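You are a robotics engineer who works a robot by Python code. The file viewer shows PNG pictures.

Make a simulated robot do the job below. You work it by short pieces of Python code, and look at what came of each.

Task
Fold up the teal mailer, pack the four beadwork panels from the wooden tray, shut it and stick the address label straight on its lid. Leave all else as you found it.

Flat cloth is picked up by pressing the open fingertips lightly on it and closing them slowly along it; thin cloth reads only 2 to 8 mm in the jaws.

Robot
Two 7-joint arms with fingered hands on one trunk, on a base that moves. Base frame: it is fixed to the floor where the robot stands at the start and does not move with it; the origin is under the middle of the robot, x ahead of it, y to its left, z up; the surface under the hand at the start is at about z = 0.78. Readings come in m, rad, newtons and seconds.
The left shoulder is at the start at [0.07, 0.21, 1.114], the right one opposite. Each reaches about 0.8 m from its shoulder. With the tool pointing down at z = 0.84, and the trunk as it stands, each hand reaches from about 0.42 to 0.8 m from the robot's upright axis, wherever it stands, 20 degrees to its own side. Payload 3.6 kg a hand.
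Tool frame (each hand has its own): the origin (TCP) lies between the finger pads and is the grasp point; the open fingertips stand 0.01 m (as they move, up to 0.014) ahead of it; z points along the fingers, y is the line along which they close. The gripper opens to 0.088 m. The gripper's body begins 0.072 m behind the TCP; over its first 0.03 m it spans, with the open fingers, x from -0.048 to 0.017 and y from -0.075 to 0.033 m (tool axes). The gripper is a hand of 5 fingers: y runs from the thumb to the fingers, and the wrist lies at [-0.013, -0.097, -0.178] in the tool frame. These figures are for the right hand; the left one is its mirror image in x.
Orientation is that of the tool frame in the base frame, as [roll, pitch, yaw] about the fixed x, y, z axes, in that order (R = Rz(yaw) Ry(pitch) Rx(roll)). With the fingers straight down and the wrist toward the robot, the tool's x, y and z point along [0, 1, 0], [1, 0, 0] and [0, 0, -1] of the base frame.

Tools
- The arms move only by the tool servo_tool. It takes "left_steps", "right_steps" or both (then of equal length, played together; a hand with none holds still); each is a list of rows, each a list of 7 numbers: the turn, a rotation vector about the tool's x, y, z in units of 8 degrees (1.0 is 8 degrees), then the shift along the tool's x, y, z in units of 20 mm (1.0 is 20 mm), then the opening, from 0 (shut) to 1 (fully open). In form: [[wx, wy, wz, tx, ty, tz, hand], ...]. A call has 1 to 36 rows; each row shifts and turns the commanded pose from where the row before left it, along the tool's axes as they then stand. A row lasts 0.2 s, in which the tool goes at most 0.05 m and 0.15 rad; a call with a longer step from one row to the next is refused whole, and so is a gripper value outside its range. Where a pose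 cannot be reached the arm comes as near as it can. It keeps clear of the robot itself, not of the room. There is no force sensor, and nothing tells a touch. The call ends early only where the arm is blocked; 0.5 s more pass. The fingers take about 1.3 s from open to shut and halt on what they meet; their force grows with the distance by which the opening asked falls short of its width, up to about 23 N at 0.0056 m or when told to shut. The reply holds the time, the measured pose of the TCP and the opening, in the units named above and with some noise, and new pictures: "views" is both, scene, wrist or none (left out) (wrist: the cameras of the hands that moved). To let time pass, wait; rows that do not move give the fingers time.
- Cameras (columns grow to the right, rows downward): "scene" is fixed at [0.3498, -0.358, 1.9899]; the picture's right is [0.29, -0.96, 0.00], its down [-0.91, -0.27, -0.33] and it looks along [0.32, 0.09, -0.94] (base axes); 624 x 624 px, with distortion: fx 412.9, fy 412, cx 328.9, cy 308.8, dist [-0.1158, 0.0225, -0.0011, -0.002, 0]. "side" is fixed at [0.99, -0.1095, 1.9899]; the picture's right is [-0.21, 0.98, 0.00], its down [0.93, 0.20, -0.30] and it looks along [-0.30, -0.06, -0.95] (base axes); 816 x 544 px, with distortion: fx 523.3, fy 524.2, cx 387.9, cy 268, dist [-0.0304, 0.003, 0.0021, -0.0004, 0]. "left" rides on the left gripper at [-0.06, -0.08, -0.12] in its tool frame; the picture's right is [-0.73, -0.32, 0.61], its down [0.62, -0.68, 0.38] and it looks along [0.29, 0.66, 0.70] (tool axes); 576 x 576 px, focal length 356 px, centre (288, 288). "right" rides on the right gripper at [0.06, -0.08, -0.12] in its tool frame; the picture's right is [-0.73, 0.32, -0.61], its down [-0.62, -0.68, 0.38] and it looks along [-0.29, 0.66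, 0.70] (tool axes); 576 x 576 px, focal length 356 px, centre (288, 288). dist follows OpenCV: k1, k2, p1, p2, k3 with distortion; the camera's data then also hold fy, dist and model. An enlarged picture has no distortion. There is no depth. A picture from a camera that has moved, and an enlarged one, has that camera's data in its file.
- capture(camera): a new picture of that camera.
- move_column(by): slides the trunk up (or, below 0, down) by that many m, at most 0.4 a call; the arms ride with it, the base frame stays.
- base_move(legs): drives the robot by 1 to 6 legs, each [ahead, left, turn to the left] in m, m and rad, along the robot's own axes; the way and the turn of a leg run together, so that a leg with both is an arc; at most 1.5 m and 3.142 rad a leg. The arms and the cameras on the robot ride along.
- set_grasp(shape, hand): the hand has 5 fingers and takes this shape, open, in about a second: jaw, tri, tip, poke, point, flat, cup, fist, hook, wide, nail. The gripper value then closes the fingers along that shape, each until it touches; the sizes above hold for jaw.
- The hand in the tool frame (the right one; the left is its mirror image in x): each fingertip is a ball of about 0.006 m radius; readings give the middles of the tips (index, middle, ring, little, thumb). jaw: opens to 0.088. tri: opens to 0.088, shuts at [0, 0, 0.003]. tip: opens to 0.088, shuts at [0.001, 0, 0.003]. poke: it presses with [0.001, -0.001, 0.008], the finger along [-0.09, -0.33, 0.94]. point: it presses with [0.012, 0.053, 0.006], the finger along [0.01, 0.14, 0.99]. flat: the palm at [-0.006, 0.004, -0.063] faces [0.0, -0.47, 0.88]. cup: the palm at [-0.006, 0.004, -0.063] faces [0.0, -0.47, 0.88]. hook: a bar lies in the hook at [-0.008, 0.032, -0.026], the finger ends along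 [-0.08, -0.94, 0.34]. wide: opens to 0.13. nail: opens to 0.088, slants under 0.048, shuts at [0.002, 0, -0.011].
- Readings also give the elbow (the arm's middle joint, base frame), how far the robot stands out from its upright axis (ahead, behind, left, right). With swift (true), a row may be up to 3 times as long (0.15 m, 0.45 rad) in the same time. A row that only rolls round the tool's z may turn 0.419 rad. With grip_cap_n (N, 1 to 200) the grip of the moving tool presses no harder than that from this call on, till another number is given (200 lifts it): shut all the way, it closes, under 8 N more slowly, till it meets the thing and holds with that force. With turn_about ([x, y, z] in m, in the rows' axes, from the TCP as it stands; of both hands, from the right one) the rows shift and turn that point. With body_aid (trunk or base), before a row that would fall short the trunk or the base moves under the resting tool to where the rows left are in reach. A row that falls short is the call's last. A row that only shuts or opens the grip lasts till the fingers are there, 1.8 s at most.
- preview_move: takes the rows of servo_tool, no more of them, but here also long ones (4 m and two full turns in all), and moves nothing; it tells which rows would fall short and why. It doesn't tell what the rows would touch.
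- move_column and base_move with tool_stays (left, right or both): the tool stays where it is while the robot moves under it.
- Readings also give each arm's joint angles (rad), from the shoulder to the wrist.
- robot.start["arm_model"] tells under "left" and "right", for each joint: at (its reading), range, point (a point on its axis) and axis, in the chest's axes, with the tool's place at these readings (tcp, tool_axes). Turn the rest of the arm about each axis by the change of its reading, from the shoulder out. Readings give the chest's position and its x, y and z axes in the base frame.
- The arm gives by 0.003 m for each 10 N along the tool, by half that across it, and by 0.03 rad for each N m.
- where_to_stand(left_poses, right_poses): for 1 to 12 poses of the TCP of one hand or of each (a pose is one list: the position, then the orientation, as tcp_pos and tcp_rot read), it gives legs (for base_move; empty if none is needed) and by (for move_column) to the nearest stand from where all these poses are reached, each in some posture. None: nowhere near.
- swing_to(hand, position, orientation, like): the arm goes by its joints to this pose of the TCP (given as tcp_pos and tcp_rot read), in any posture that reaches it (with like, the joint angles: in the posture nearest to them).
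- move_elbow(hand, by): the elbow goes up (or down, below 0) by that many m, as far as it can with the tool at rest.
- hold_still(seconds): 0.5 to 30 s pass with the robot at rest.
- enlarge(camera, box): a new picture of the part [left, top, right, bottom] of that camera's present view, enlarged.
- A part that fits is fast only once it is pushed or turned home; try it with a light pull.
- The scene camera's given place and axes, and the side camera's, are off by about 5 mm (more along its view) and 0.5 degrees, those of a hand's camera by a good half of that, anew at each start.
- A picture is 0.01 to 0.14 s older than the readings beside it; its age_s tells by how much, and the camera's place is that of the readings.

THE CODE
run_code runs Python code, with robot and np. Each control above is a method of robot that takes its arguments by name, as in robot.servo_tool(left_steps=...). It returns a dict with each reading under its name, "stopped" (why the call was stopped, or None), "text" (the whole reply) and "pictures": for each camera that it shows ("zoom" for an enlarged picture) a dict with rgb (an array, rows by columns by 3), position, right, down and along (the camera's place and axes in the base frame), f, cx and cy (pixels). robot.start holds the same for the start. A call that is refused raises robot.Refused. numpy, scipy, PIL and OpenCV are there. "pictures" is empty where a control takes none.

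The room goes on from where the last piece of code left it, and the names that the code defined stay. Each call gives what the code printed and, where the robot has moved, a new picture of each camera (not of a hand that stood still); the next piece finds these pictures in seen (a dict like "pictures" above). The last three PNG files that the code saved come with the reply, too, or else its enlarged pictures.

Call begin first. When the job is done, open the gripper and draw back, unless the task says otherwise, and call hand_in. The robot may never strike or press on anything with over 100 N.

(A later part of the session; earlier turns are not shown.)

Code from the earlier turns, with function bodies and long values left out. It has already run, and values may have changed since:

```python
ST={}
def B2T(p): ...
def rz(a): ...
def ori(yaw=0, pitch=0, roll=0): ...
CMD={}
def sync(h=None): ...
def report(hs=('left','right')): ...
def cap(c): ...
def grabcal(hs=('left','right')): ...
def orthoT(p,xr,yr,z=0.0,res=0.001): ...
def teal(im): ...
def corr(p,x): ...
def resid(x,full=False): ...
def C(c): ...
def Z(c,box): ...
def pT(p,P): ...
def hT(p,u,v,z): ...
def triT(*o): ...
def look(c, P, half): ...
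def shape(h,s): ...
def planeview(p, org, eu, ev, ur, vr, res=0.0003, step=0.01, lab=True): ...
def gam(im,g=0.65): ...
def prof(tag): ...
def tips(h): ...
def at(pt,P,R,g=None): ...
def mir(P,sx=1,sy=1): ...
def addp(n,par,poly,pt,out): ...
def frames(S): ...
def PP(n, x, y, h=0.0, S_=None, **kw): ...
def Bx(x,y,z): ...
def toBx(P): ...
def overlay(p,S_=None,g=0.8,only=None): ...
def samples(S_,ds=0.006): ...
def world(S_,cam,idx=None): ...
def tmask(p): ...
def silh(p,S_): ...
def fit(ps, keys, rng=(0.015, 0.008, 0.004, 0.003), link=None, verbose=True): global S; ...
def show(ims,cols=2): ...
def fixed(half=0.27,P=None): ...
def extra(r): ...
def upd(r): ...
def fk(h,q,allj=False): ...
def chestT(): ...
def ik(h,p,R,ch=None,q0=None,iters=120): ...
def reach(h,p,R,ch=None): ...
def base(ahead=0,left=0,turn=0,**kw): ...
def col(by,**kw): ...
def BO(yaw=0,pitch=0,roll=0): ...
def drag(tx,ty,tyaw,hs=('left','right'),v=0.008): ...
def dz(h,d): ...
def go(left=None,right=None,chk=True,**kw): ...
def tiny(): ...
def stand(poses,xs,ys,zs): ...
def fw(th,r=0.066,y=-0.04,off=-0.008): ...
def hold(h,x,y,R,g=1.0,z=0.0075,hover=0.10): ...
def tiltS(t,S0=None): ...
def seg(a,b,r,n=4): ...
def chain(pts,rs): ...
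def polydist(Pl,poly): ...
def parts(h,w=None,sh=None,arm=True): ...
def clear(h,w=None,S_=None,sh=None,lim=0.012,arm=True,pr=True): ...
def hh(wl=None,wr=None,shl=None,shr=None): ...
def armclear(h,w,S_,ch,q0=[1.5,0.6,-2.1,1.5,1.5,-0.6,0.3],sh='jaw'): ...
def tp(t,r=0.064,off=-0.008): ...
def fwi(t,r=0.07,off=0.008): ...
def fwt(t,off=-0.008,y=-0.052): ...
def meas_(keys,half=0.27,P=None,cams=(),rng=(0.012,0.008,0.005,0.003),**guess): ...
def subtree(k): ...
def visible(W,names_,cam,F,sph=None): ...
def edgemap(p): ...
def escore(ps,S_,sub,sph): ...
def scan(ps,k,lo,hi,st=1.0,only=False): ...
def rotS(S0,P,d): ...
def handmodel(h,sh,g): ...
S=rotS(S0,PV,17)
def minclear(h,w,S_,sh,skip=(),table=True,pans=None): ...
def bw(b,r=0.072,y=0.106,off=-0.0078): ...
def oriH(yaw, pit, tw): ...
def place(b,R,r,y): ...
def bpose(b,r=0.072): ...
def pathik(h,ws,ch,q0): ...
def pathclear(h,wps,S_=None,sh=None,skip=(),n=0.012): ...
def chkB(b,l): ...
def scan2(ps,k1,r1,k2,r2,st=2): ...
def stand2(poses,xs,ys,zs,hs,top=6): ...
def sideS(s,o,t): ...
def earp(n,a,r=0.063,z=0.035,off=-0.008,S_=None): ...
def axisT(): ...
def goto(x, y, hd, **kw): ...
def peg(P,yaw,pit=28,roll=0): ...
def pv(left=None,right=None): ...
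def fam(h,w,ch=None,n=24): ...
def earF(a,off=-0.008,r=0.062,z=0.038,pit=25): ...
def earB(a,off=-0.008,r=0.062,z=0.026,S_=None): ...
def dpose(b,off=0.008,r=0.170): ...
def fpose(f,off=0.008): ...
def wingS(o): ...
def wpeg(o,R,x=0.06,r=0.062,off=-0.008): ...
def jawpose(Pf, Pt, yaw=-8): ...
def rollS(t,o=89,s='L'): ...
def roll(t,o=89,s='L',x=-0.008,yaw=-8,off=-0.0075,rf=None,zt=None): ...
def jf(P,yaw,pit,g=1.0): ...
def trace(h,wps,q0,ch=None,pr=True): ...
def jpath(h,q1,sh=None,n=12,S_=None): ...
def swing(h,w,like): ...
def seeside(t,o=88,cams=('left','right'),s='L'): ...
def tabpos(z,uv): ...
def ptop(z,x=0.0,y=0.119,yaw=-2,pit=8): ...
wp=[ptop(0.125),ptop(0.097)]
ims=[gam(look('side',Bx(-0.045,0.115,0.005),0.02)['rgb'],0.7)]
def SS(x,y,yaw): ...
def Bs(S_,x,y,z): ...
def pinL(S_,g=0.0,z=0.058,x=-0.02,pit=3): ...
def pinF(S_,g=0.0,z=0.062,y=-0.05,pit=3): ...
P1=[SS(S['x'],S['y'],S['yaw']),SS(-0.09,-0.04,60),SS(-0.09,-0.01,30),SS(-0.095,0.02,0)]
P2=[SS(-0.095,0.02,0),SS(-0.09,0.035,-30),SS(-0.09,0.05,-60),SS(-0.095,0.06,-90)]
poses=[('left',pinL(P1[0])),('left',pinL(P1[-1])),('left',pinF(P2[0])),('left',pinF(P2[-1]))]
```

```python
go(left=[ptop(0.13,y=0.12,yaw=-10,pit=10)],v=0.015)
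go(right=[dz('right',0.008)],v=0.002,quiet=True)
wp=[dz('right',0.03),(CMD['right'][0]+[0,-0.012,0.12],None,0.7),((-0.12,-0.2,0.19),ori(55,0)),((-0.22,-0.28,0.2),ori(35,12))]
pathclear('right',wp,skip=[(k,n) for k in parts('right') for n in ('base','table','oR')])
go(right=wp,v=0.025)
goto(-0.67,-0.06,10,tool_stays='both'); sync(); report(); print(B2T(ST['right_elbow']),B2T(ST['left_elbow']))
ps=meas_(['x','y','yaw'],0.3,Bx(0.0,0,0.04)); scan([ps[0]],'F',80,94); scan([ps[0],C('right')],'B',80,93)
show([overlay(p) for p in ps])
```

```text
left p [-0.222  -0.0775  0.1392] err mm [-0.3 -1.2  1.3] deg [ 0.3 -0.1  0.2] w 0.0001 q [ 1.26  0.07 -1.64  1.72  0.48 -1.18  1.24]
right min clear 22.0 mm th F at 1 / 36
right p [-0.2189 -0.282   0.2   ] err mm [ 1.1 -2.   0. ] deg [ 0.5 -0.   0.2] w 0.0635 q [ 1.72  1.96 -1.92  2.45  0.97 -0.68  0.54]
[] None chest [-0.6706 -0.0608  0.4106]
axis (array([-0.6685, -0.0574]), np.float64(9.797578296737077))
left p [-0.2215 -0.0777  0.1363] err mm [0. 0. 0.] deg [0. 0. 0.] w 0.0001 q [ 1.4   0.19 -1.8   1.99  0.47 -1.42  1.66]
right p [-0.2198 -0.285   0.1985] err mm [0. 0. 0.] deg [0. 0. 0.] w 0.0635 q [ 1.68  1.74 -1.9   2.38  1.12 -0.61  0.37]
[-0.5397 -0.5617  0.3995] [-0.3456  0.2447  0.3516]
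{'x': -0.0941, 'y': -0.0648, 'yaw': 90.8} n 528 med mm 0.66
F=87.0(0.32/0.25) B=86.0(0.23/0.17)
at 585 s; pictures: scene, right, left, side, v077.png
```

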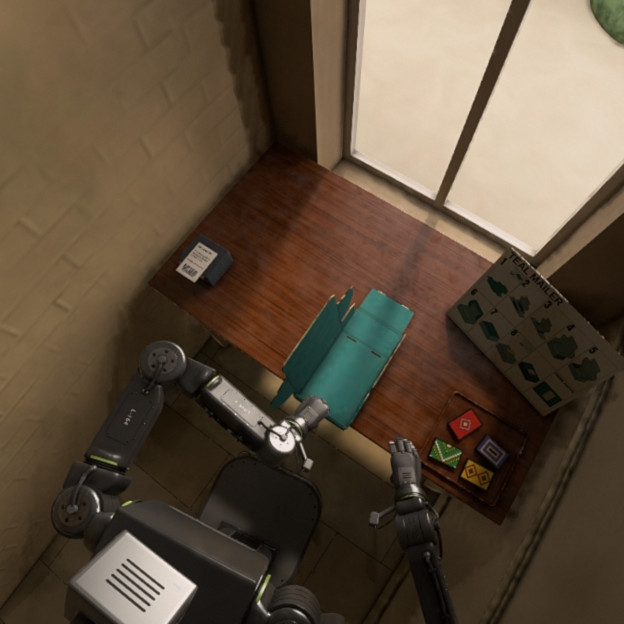

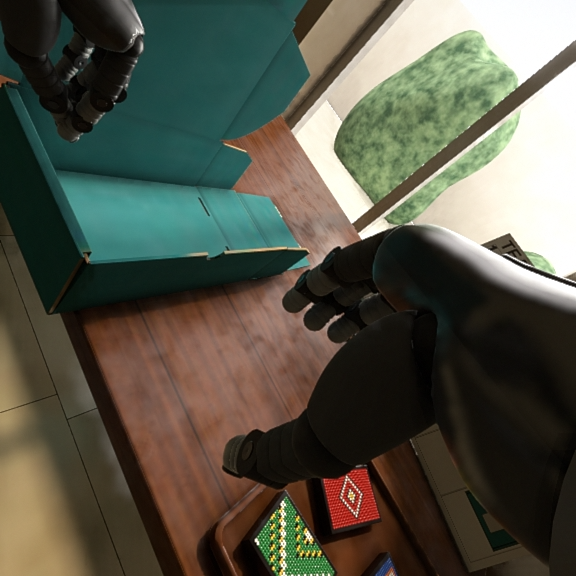

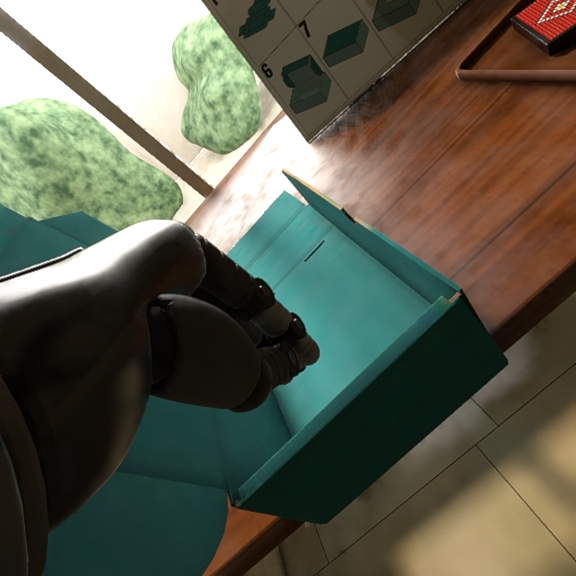

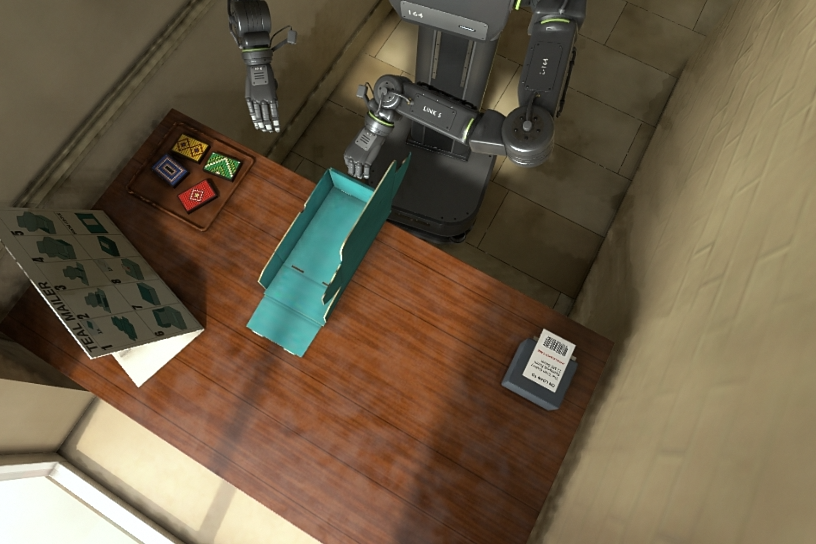

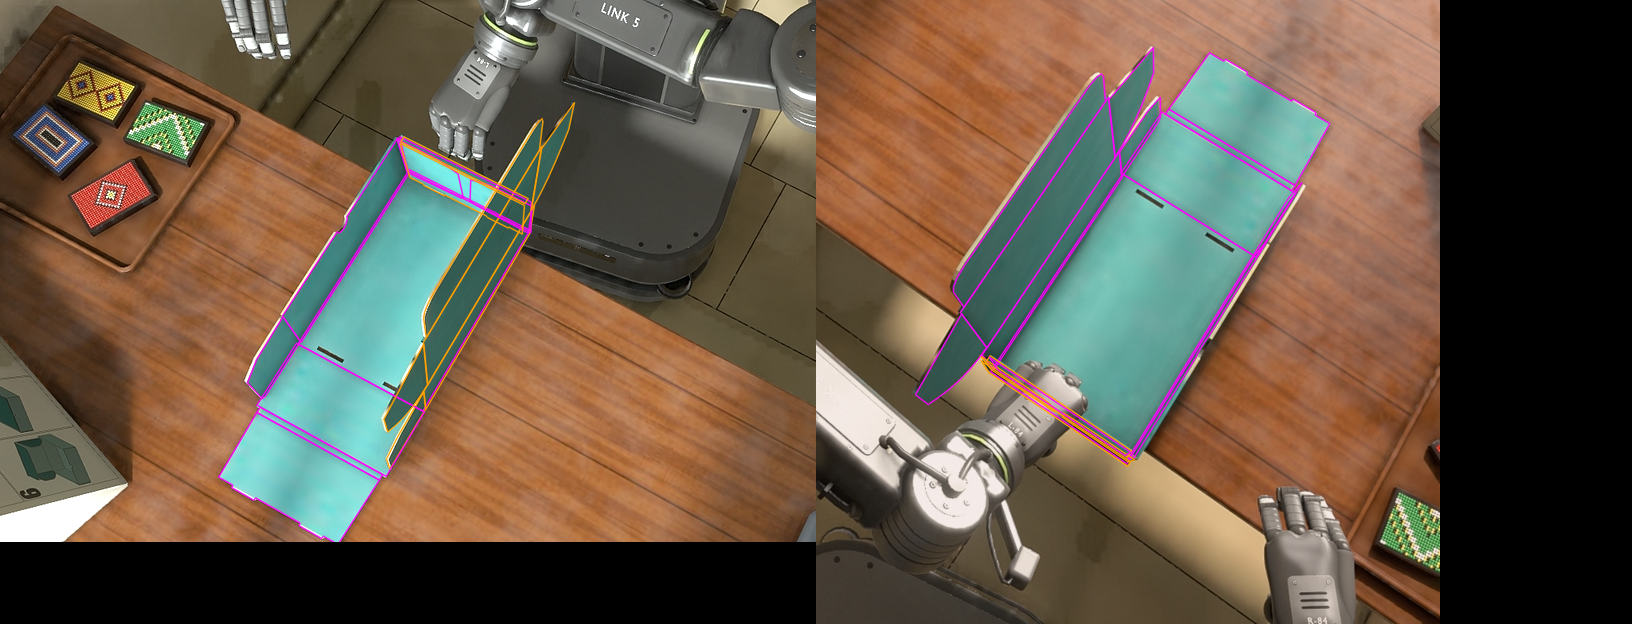

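```python
def pinL(S_,g=0.0,z=0.058,x=-0.025,pit=10,yw=-4): return (Bs(S_,x,0.121,z),rz(S_['yaw'])@ori(-90+yw,pit),g)
P1=[SS(S['x'],S['y'],S['yaw']),SS(-0.085,-0.045,68),SS(-0.085,-0.02,45),SS(-0.09,0.0,22),SS(-0.095,0.02,0)]
w=pinL(P1[0],0.45)
wp=[(w[0]+[-0.002,0,0.055],w[1],0.45),w]
pv(left=wp+[pinL(s) for s in P1])
o=trace('left',wp+[pinL(s) for s in P1],ST['left_joint angles'])
for s in P1: clear('left',pinL(s,0.12),s,lim=0.03) if False else print([x for x in clear('left',pinL(s,0.12),s,lim=0.04,pr=False) if x[1] in('fore','wrist','cam')][:3])
tiny()
```

```text
16 rows: every row is in reach
0 [ 1.61  0.01 -2.06  1.87  0.6  -1.31  1.99] e 0.000 m 0.10 [-0.33  0.19  0.41]
1 [ 1.42  0.01 -2.07  1.77  0.44 -1.31  1.95] e 0.000 m 0.11 [-0.34  0.19  0.35]
2 [ 1.4   0.02 -2.05  1.77  0.43 -1.32  1.92] e 0.000 m 0.10 [-0.34  0.19  0.35]
3 [ 1.33  0.42 -1.95  1.9   0.29 -0.89  1.44] e 0.000 m 0.53 [-0.38  0.3   0.33]
4 [ 1.51  0.59 -2.14  1.76  0.66 -0.25  0.86] e 0.000 m 0.43 [-0.4   0.35  0.38]
5 [ 1.6   0.51 -2.32  1.38 -0.1   0.48  1.44] e 0.000 m 0.25 [-0.39  0.33  0.4 ]
6 [ 1.34  0.32 -1.94  0.65 -0.46  1.22  1.29] e 0.000 m 0.19 [-0.37  0.28  0.33]
[(31, 'fore', 'dL')]
[]
[]
[]
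[]
at 585 s; pictures: scene, side, t078.png
```

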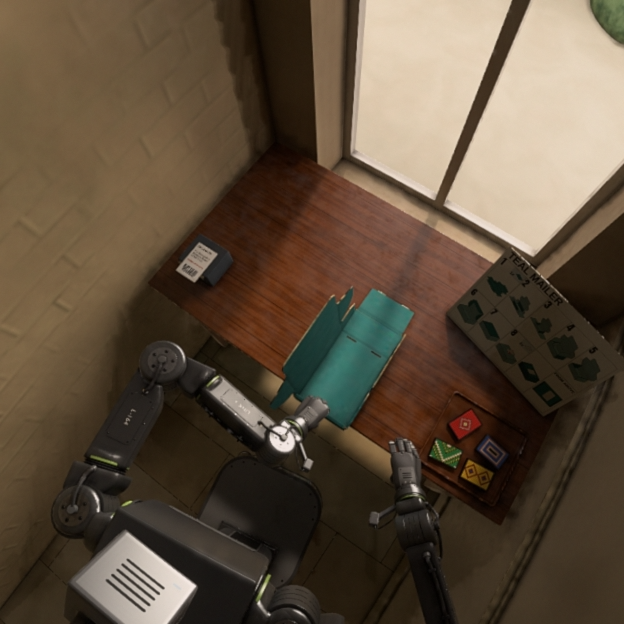

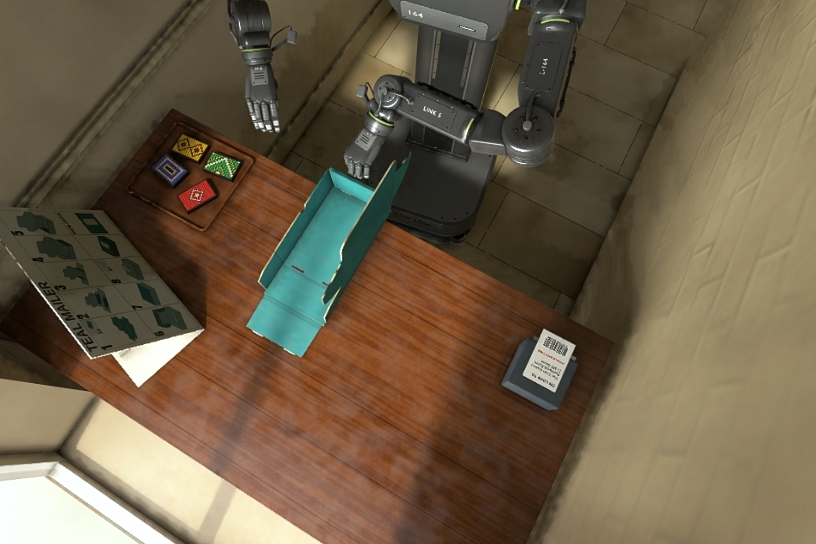

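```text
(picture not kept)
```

```python
go(left=[(None,None,0.45)]); go(left=wp,v=0.012); sync('left'); go(left=[w]); 
go(left=[(None,None,0.0)],grip_cap_n=14); upd(robot.hold_still(seconds=0.8)); print(ST['left_gripper_width'])
def up1(w,d=0.0012): return (w[0]+[0,0,d],w[1],w[2])
go(left=[up1(pinL(s)) for s in P1[:3]],v=0.012,w=0.06)
S.update({k:P1[2][k] for k in('x','y','yaw')})
ps=meas_(['x','y','yaw'],0.33,Bx(0.0,-0.03,0.04),rng=(0.025,0.012,0.008,0.005,0.003))
show([overlay(p) for p in ps])
```

```text
left p [-0.2216 -0.0775  0.1363] err mm [-0.1  0.3  0. ] deg [0. 0. 0.] w 0.0389 q [ 1.4   0.2  -1.8   1.99  0.47 -1.42  1.66]
left p [-0.2154 -0.0916  0.0585] err mm [-0.7 -0.1  0.5] deg [ 0.1  0.2 -0.1] w 0.0389 q [ 1.41  0.02 -2.06  1.78  0.44 -1.32  1.94]
left p [-0.215  -0.0917  0.0587] err mm [-0.2 -0.3  0.7] deg [-0.3 -0.1  0.3] w 0.0389 q [ 1.41  0.02 -2.06  1.78  0.43 -1.33  1.95]
left p [-0.2146 -0.0926  0.0592] err mm [ 0.2 -1.1  1.2] deg [-0.2  0.1  0.2] w 0.0053 q [ 1.41  0.02 -2.06  1.78  0.43 -1.33  1.94]
0.004
left p [-0.1878  0.0474  0.0604] err mm [ 0.4 -0.5  1.2] deg [-0.   0.   0.3] w 0.0041 q [ 1.65  0.52 -2.31  1.79  0.21 -0.21  1.44]
{'x': -0.0743, 'y': 0.0024, 'yaw': 55.7} n 493 med mm 1.21
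at 596 s; pictures: scene, left, side, v079.png
```

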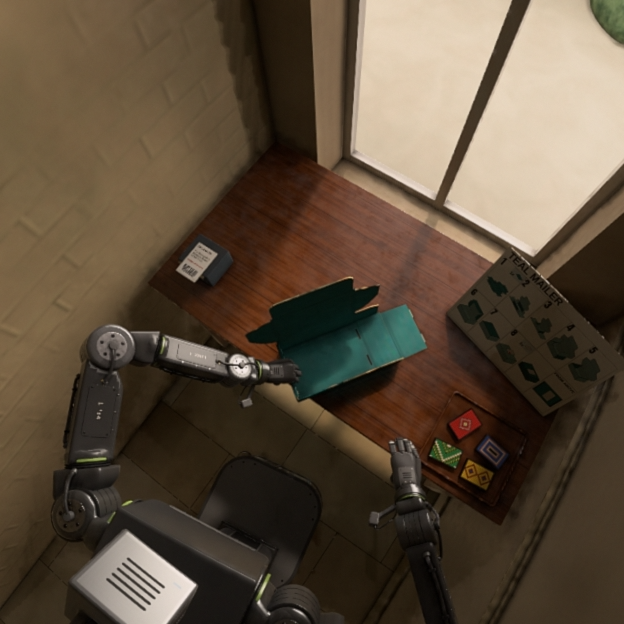

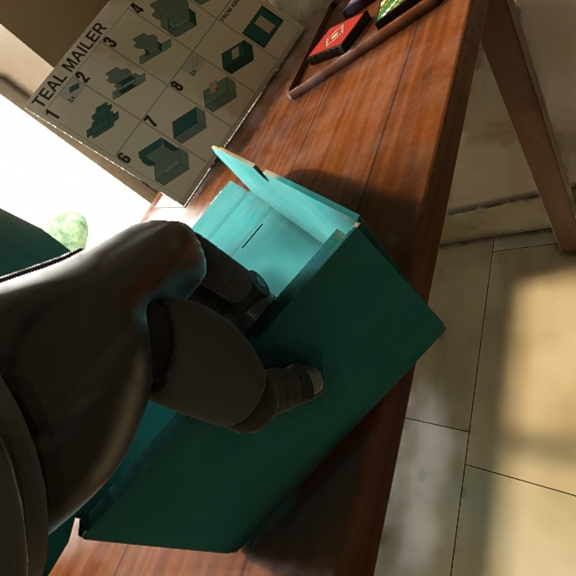

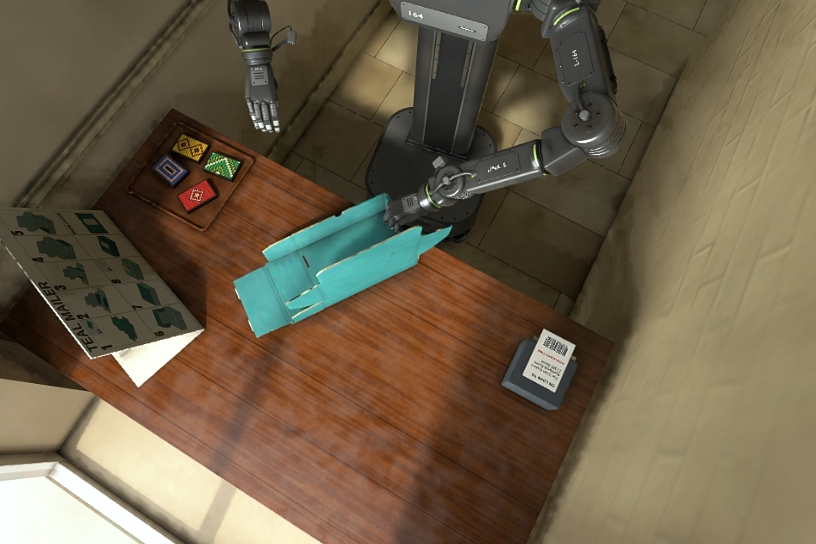

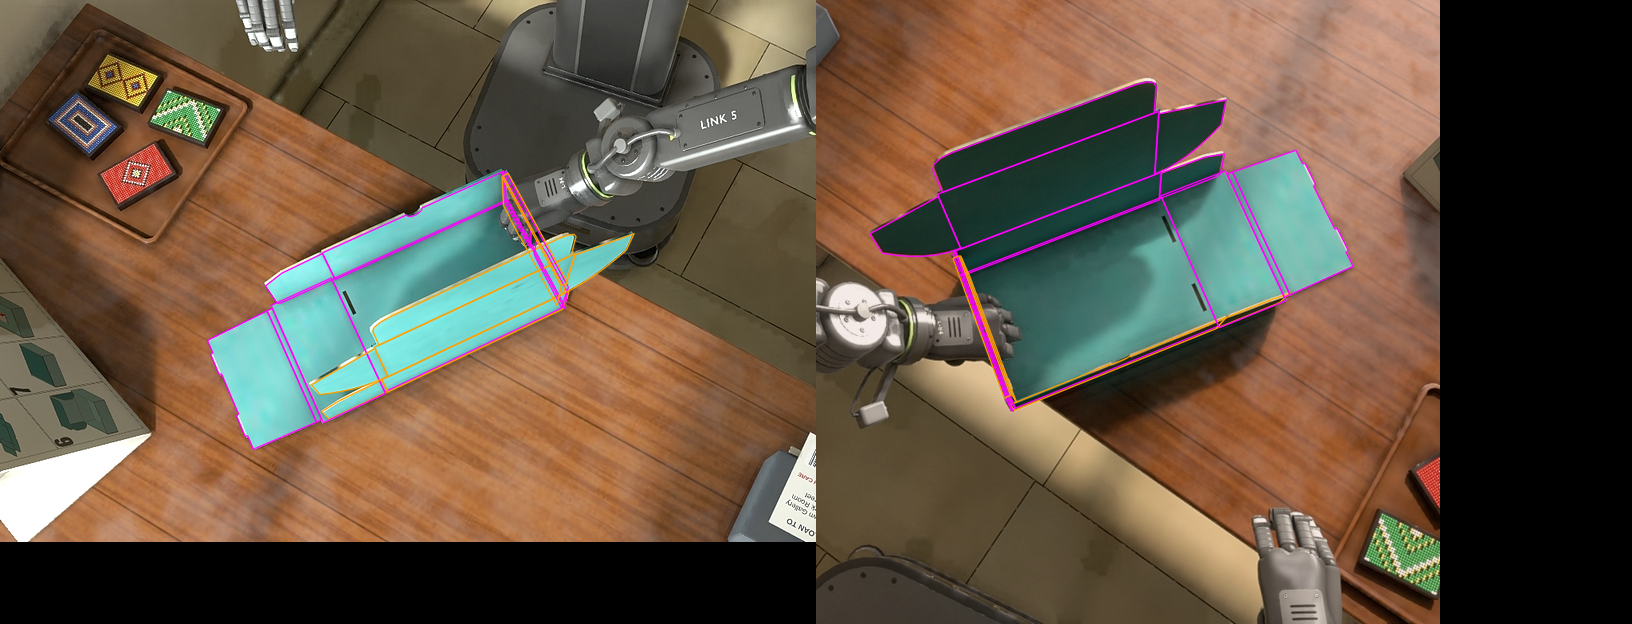

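```python
seq=[up1(pinL(s)) for s in (SS(-0.095,-0.005,22),SS(-0.105,0.005,0),SS(-0.11,0.005,-6))]
go(left=seq,v=0.012,w=0.06)
S.update(x=-0.09,y=0.008,yaw=6)
ps=meas_(['x','y','yaw'],0.33,Bx(0.0,-0.03,0.04),rng=(0.025,0.012,0.008,0.005,0.003))
show([overlay(p) for p in ps])
```

```text
left p [-0.1231  0.1276  0.0602] err mm [-0.9 -0.4  1. ] deg [ 0.1 -0.2  0.2] w 0.004 q [ 1.41  0.25 -2.2   0.63 -0.22  1.25  1.17]
{'x': -0.0929, 'y': 0.0085, 'yaw': 1.1} n 504 med mm 1.32
at 600 s; pictures: scene, left, side, v080.png
```

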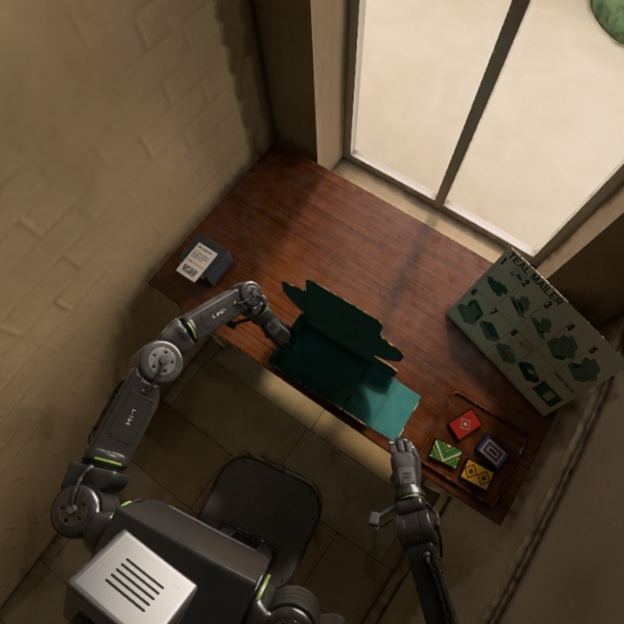

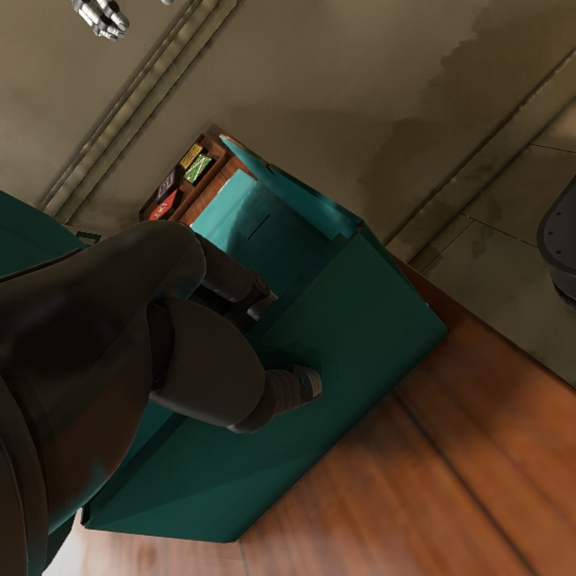

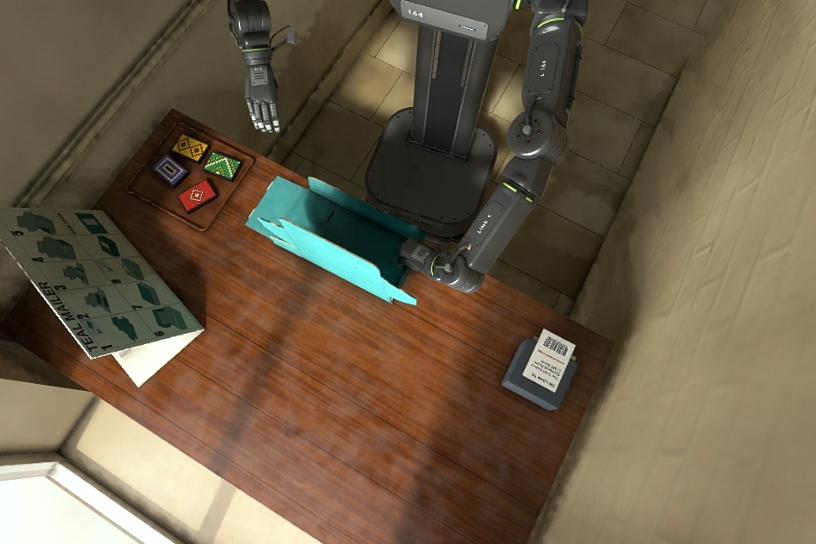

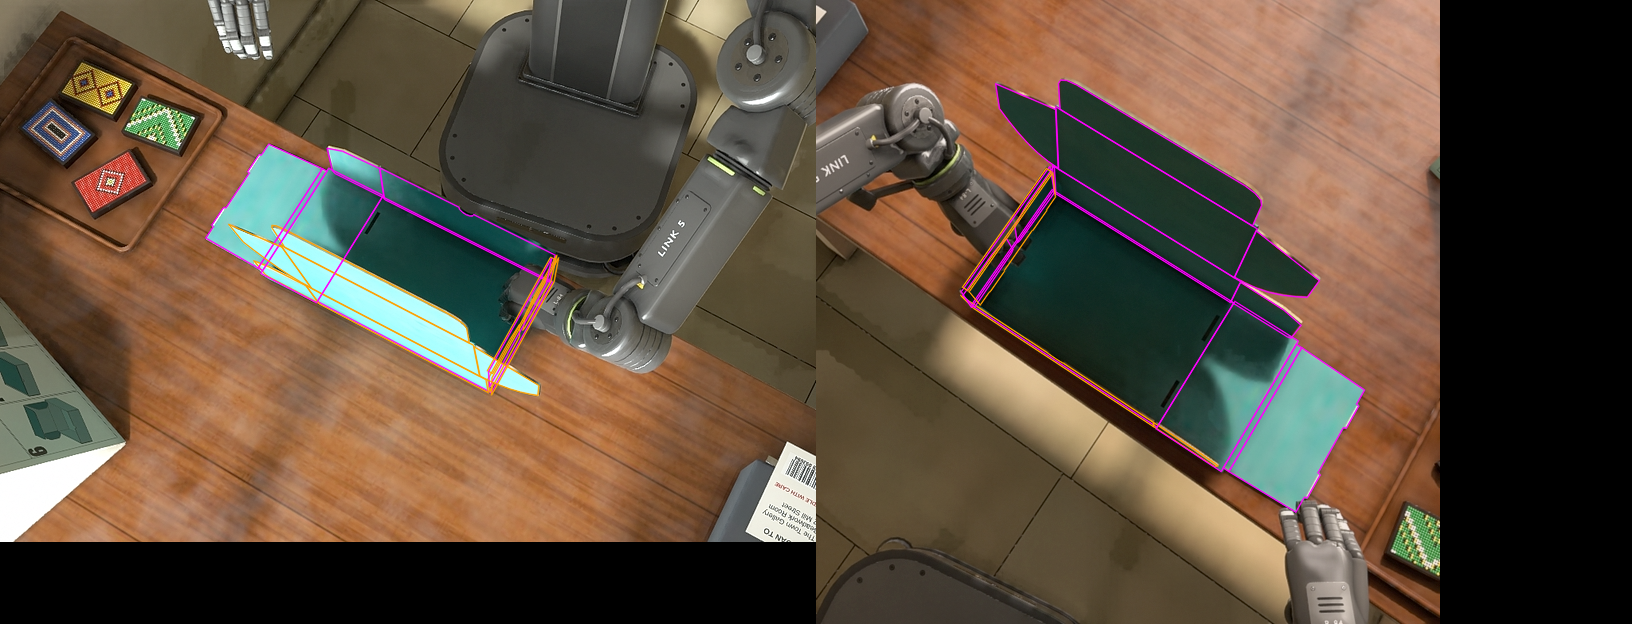

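```python
def pinF(S_,g=0.0,z=0.06,y=-0.035,pit=8,yw=0): return (Bs(S_,-0.085,y,z),rz(S_['yaw'])@ori(yw,pit),g)
P2=[SS(S['x'],S['y'],S['yaw']),SS(-0.09,0.02,-22),SS(-0.09,0.035,-45),SS(-0.095,0.05,-68),SS(-0.10,0.06,-90),SS(-0.105,0.062,-97)]
go(left=[(None,None,0.45)]); 
w=pinF(P2[0],0.45)
wp=[dz('left',0.07),((-0.17,0.07,0.135),ori(-50,8)),(w[0]+[0,0,0.06],w[1])]
pathclear('left',wp,skip=[(k,n) for k in('f0','f1','f2','f3','th') for n in('iL','oL','bL','eFL','eBL')])
if pv(left=wp+[w]+[pinF(s) for s in P2]):
    go(left=wp,v=0.02); sync('left'); go(left=[(w[0]+[0,0,0.06],w[1]),w],v=0.012)
for s in P2: print([x for x in clear('right',None,s,lim=0.05,pr=False)][:2],[x for x in clear('left',pinF(s),s,lim=0.04,pr=False) if x[1] in('fore','wrist','cam')][:2])
tiny()
```

```text
left p [-0.123   0.1275  0.0605] err mm [-0.8 -0.5  1.3] deg [ 0.2 -0.3  0.1] w 0.037 q [ 1.42  0.25 -2.2   0.63 -0.22  1.25  1.16]
left min clear 30.5 mm th F at 29 / 29
32 rows: every row is in reach
left p [-0.1791 -0.0287  0.1201] err mm [-1.9 -0.7  0.1] deg [-0.1 -0.2  0. ] w 0.0375 q [ 1.74  0.12 -2.16  1.88  0.68 -1.16  2.01]
left p [-0.1761 -0.0281  0.0617] err mm [ 1.1 -0.   1.7] deg [ 0.1 -0.2  0. ] w 0.0375 q [ 1.52  0.14 -2.12  1.77  0.52 -1.18  1.95]
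[] []
[] []
[] []
[] []
[] []
[] []
at 608 s; pictures: scene, left, side, t081.png
```

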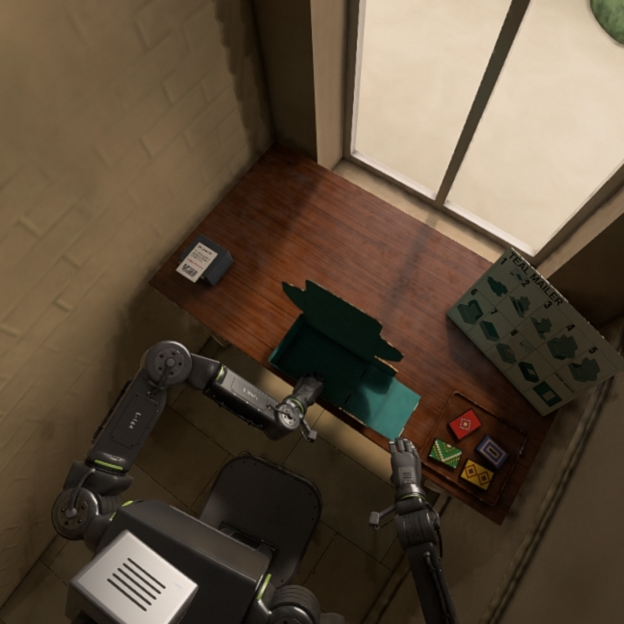

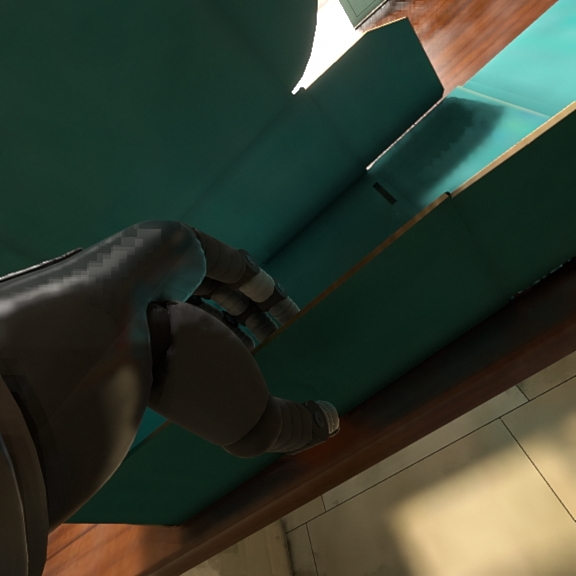

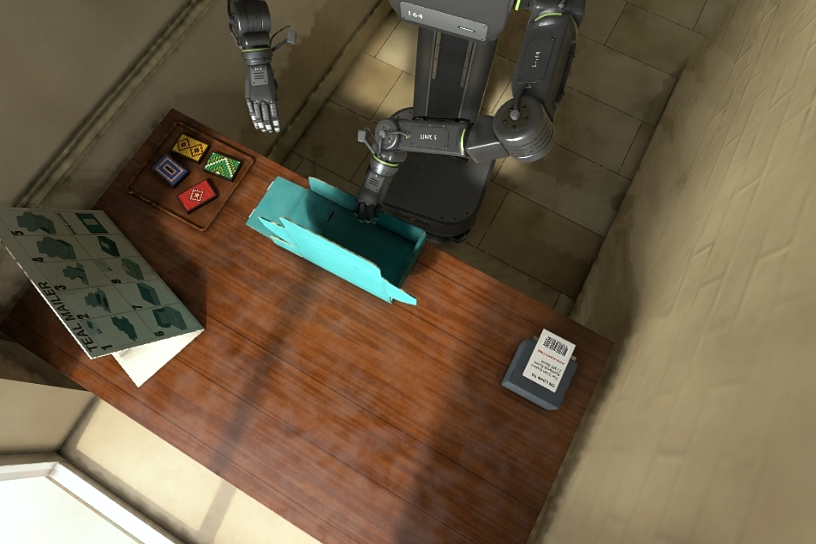

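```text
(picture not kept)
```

```python
go(left=[(None,None,0.0)],grip_cap_n=16); upd(robot.hold_still(seconds=0.8)); print(ST['left_gripper_width'])
go(left=[pinF(s) for s in P2[:3]],v=0.012,w=0.06)
S.update(x=-0.085,y=0.045,yaw=-38)
ps=meas_(['x','y','yaw'],0.33,Bx(0.0,-0.03,0.04),rng=(0.025,0.012,0.008,0.005,0.003))
show([overlay(p) for p in ps])
```

```text
left p [-0.1757 -0.0276  0.0614] err mm [1.5 0.4 1.4] deg [ 0.1 -0.1 -0.2] w 0.0001 q [ 1.52  0.14 -2.12  1.77  0.52 -1.18  1.95]
0.0001
left p [-0.1735  0.0711  0.0601] err mm [1.3 0.8 0.1] deg [0.1 0.2 0.3] w 0.0001 q [ 1.7   0.51 -2.36  1.76  0.31 -0.2   1.42]
{'x': -0.0815, 'y': 0.0593, 'yaw': -29.4} n 898 med mm 1.19
at 615 s; pictures: scene, left, side, v082.png
```

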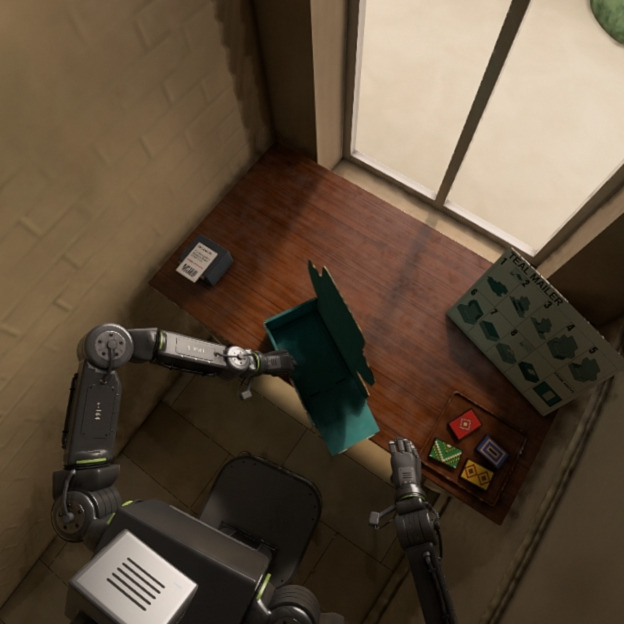

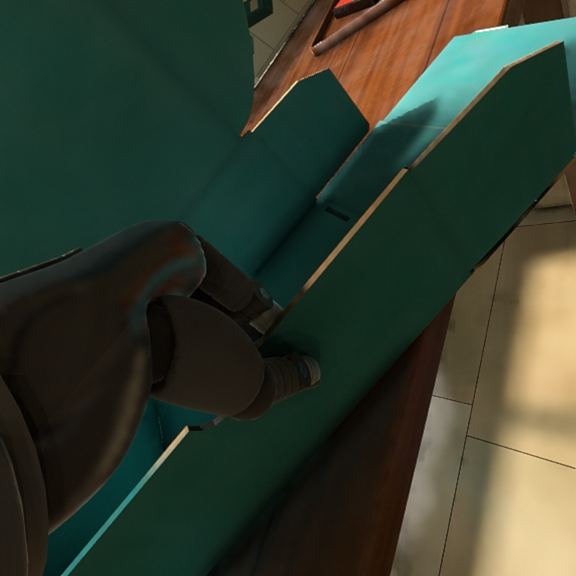

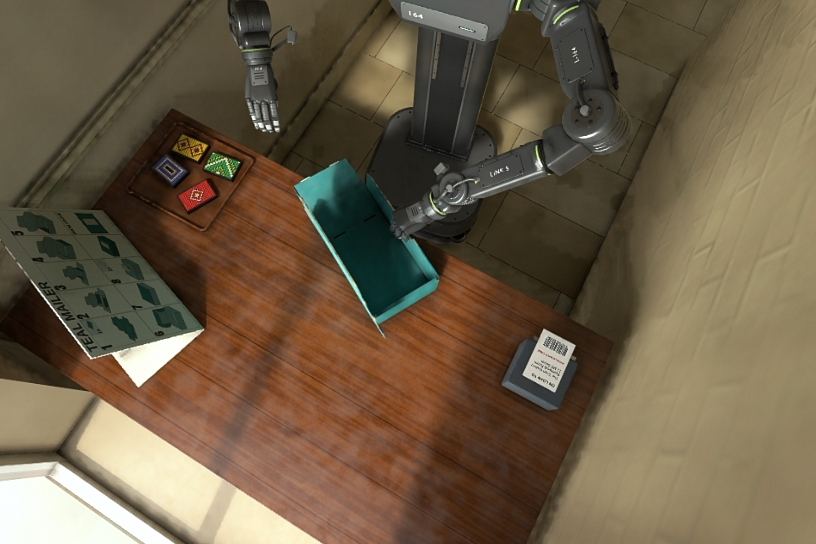

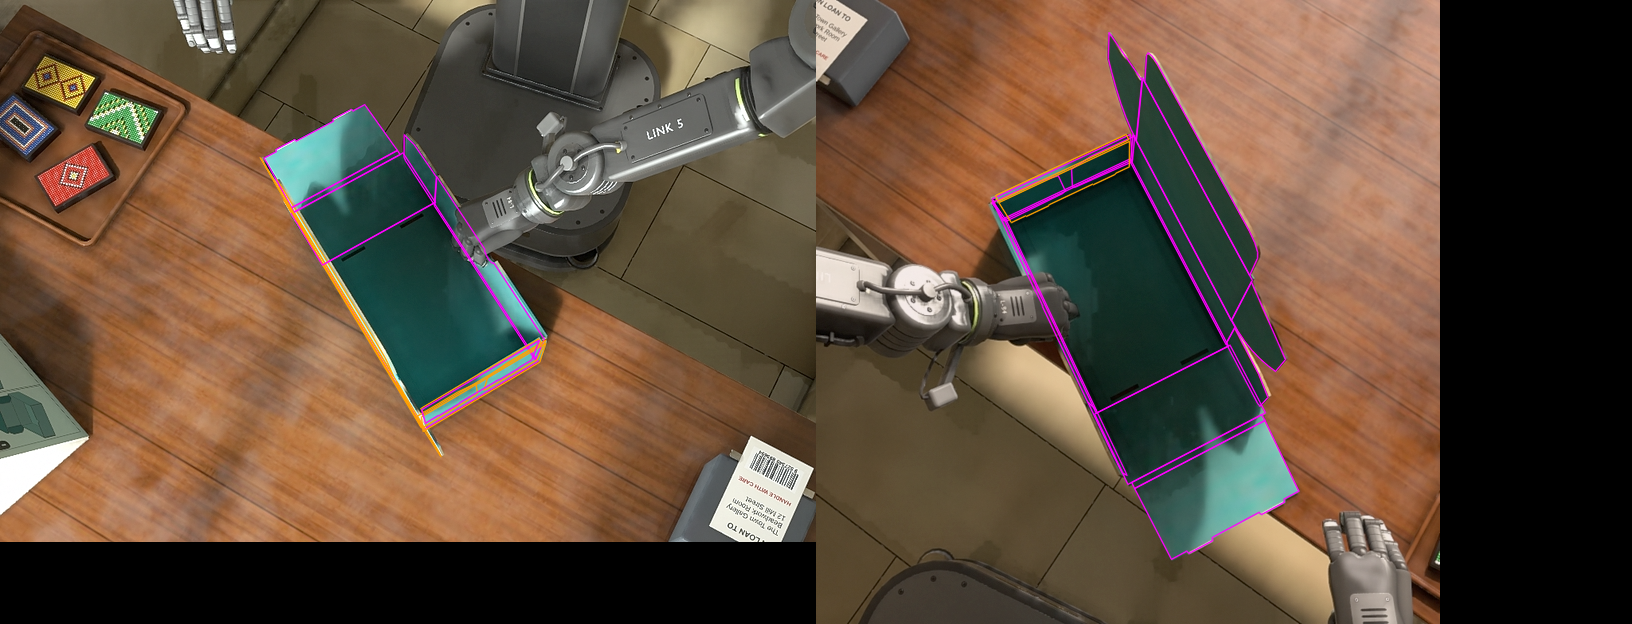

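```python
seq=[pinF(SS(-0.095,0.055,-52),yw=-15),pinF(SS(-0.097,0.06,-72),yw=-14),pinF(SS(-0.097,0.062,-90),yw=-12)]
if pv(left=seq):
    go(left=seq,v=0.012,w=0.05)
    S.update(x=-0.095,y=0.062,yaw=-86,oR=-3)
    ps=meas_(['x','y','yaw'],0.33,Bx(0.0,-0.03,0.04),rng=(0.025,0.012,0.008,0.005,0.003))
    show([overlay(p) for p in ps])
```

```text
8 rows: every row is in reach
left p [-0.1305  0.1477  0.0604] err mm [1.5 0.7 0.4] deg [ 0.1 -0.   0.3] w 0.0001 q [ 1.46  0.3  -2.22  0.7  -0.25  1.25  1.16]
{'x': -0.0899, 'y': 0.0656, 'yaw': -87.0} n 740 med mm 1.10
at 619 s; pictures: scene, left, side, v083.png
```

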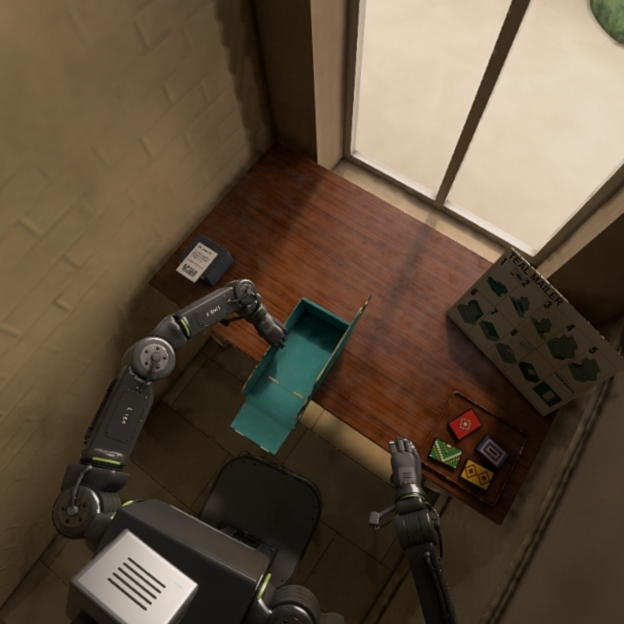

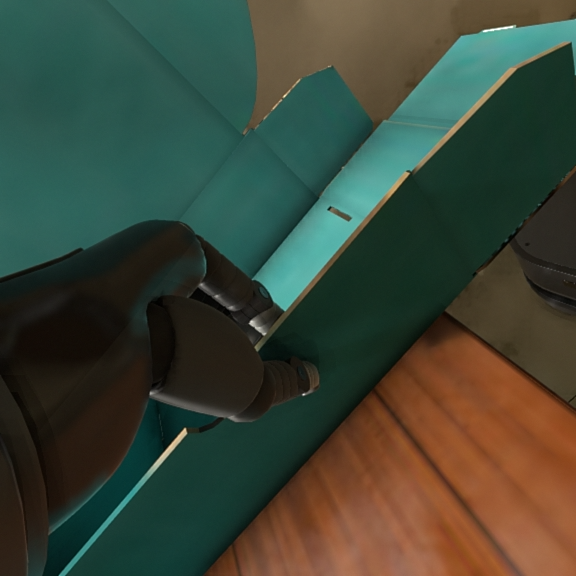

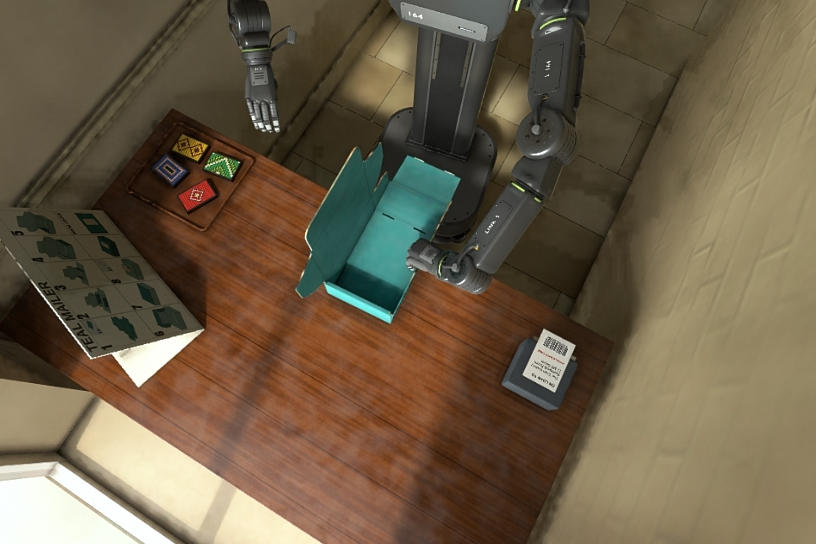

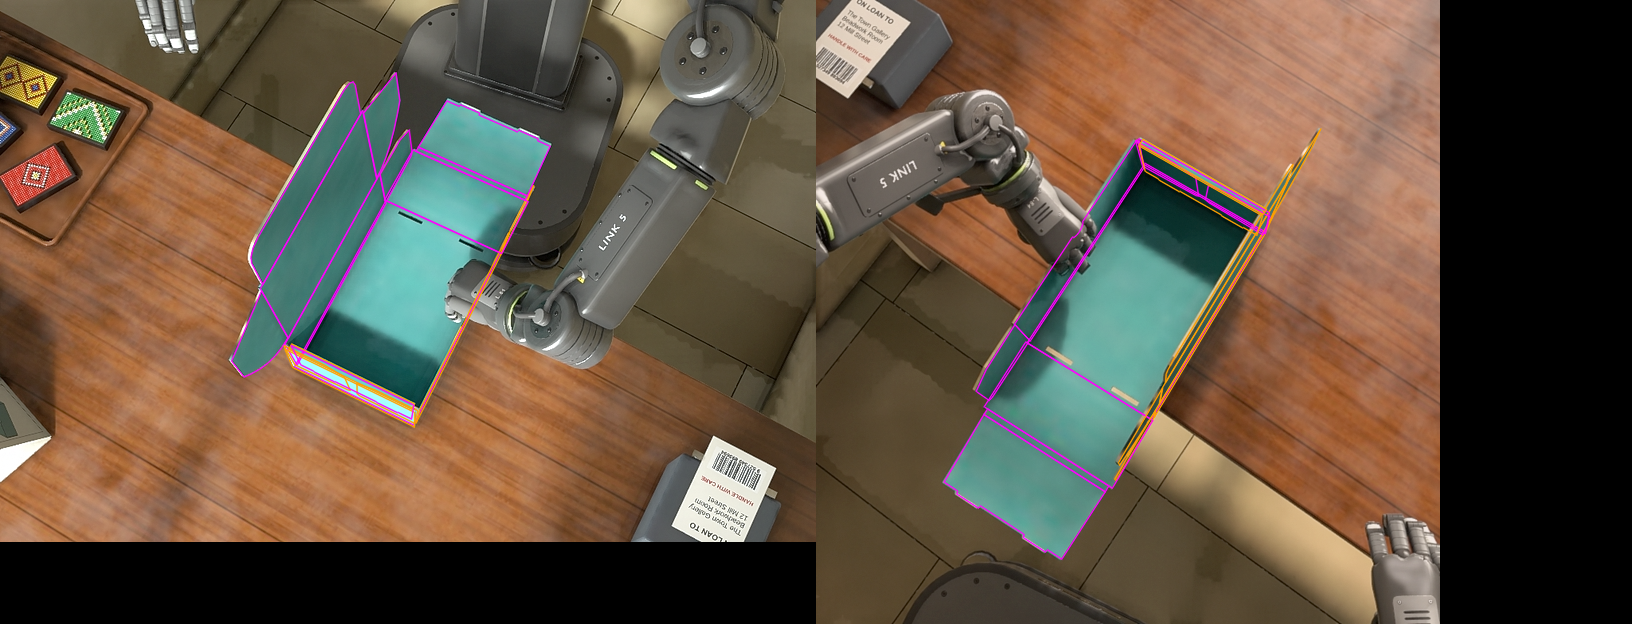

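```python
go(left=[(CMD['left'][0]+[-0.003,0,0],rz(-3)@CMD['left'][1])],v=0.004,w=0.03)
go(left=[(None,None,0.4)],grip_cap_n=200); go(left=[dz('left',0.08)],v=0.015)
ps=meas_(['x','y','yaw'],0.33,Bx(0.0,-0.03,0.04),yaw=-90); scan([ps[1],C('left')],'F',80,94); scan([ps[0],C('left')],'B',80,93)
ch=(np.array([-0.705,0.12,0.415]),rz(-25))
for y,yw_ in ((0.055,-85),(0.058,-88),(0.052,-88)):
    w=(Bx(-0.004,y,0.012),ori(yw_,-1.3),1.0); r=reach('left',w[0],w[1],ch); print(y,yw_,np.round(r[0],2),round(r[1],3),round(r[2],2),np.round(r[3],2))
    print([x for x in clear('left',w,rollS(65,89,'R'),lim=0.03,arm=False,pr=False) if x[2] not in('base','table')][:6])
show([overlay(p) for p in ps])
```

```text
left p [-0.1326  0.1478  0.0613] err mm [2.4 0.8 1.3] deg [-0.1 -0.   0.3] w 0.0001 q [ 1.45  0.28 -2.22  0.68 -0.26  1.3   1.12]
left p [-0.1327  0.1478  0.0614] err mm [2.3 0.8 1.4] deg [-0.1 -0.1  0. ] w 0.0358 q [ 1.45  0.28 -2.22  0.68 -0.26  1.3   1.12]
left p [-0.1331  0.1479  0.1416] err mm [1.9 0.9 1.6] deg [-0.1 -0.1  0. ] w 0.0357 q [ 1.65  0.38 -2.21  0.91 -0.28  1.29  1.25]
{'x': -0.0972, 'y': 0.0649, 'yaw': -89.6} n 697 med mm 1.02
F=85.0(0.27/0.19) B=86.0(0.24/0.14) 0.055 -85 [ 1.2   0.57 -1.66  0.77 -0.95  0.8   1.94] 0.0 0.61 [-0.27  0.3   0.31]
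[(13, 'f3', 'iL'), (14, 'palm', 'bL'), (14, 'palm', 'iL'), (16, 'cam', 'iR'), (17, 'f3', 'bL'), (17, 'f3', 'eBL')]
0.058 -88 [ 1.19  0.53 -1.65  0.68 -0.91  0.87  1.84] 0.0 0.55 [-0.27  0.29  0.31]
[(11, 'palm', 'bL'), (11, 'palm', 'iL'), (13, 'f3', 'iL'), (15, 'f3', 'bL'), (16, 'f3', 'eBL'), (16, 'palm', 'eBL')]
0.052 -88 [ 1.19  0.56 -1.65  0.75 -0.93  0.84  1.88] 0.0 0.58 [-0.27  0.3   0.31]
[(17, 'palm', 'bL'), (17, 'palm', 'iL'), (18, 'cam', 'iR'), (19, 'f3', 'iL'), (20, 'th', 'F'), (21, 'f3', 'bL')]
at 624 s; pictures: scene, left, side, v084.png
```

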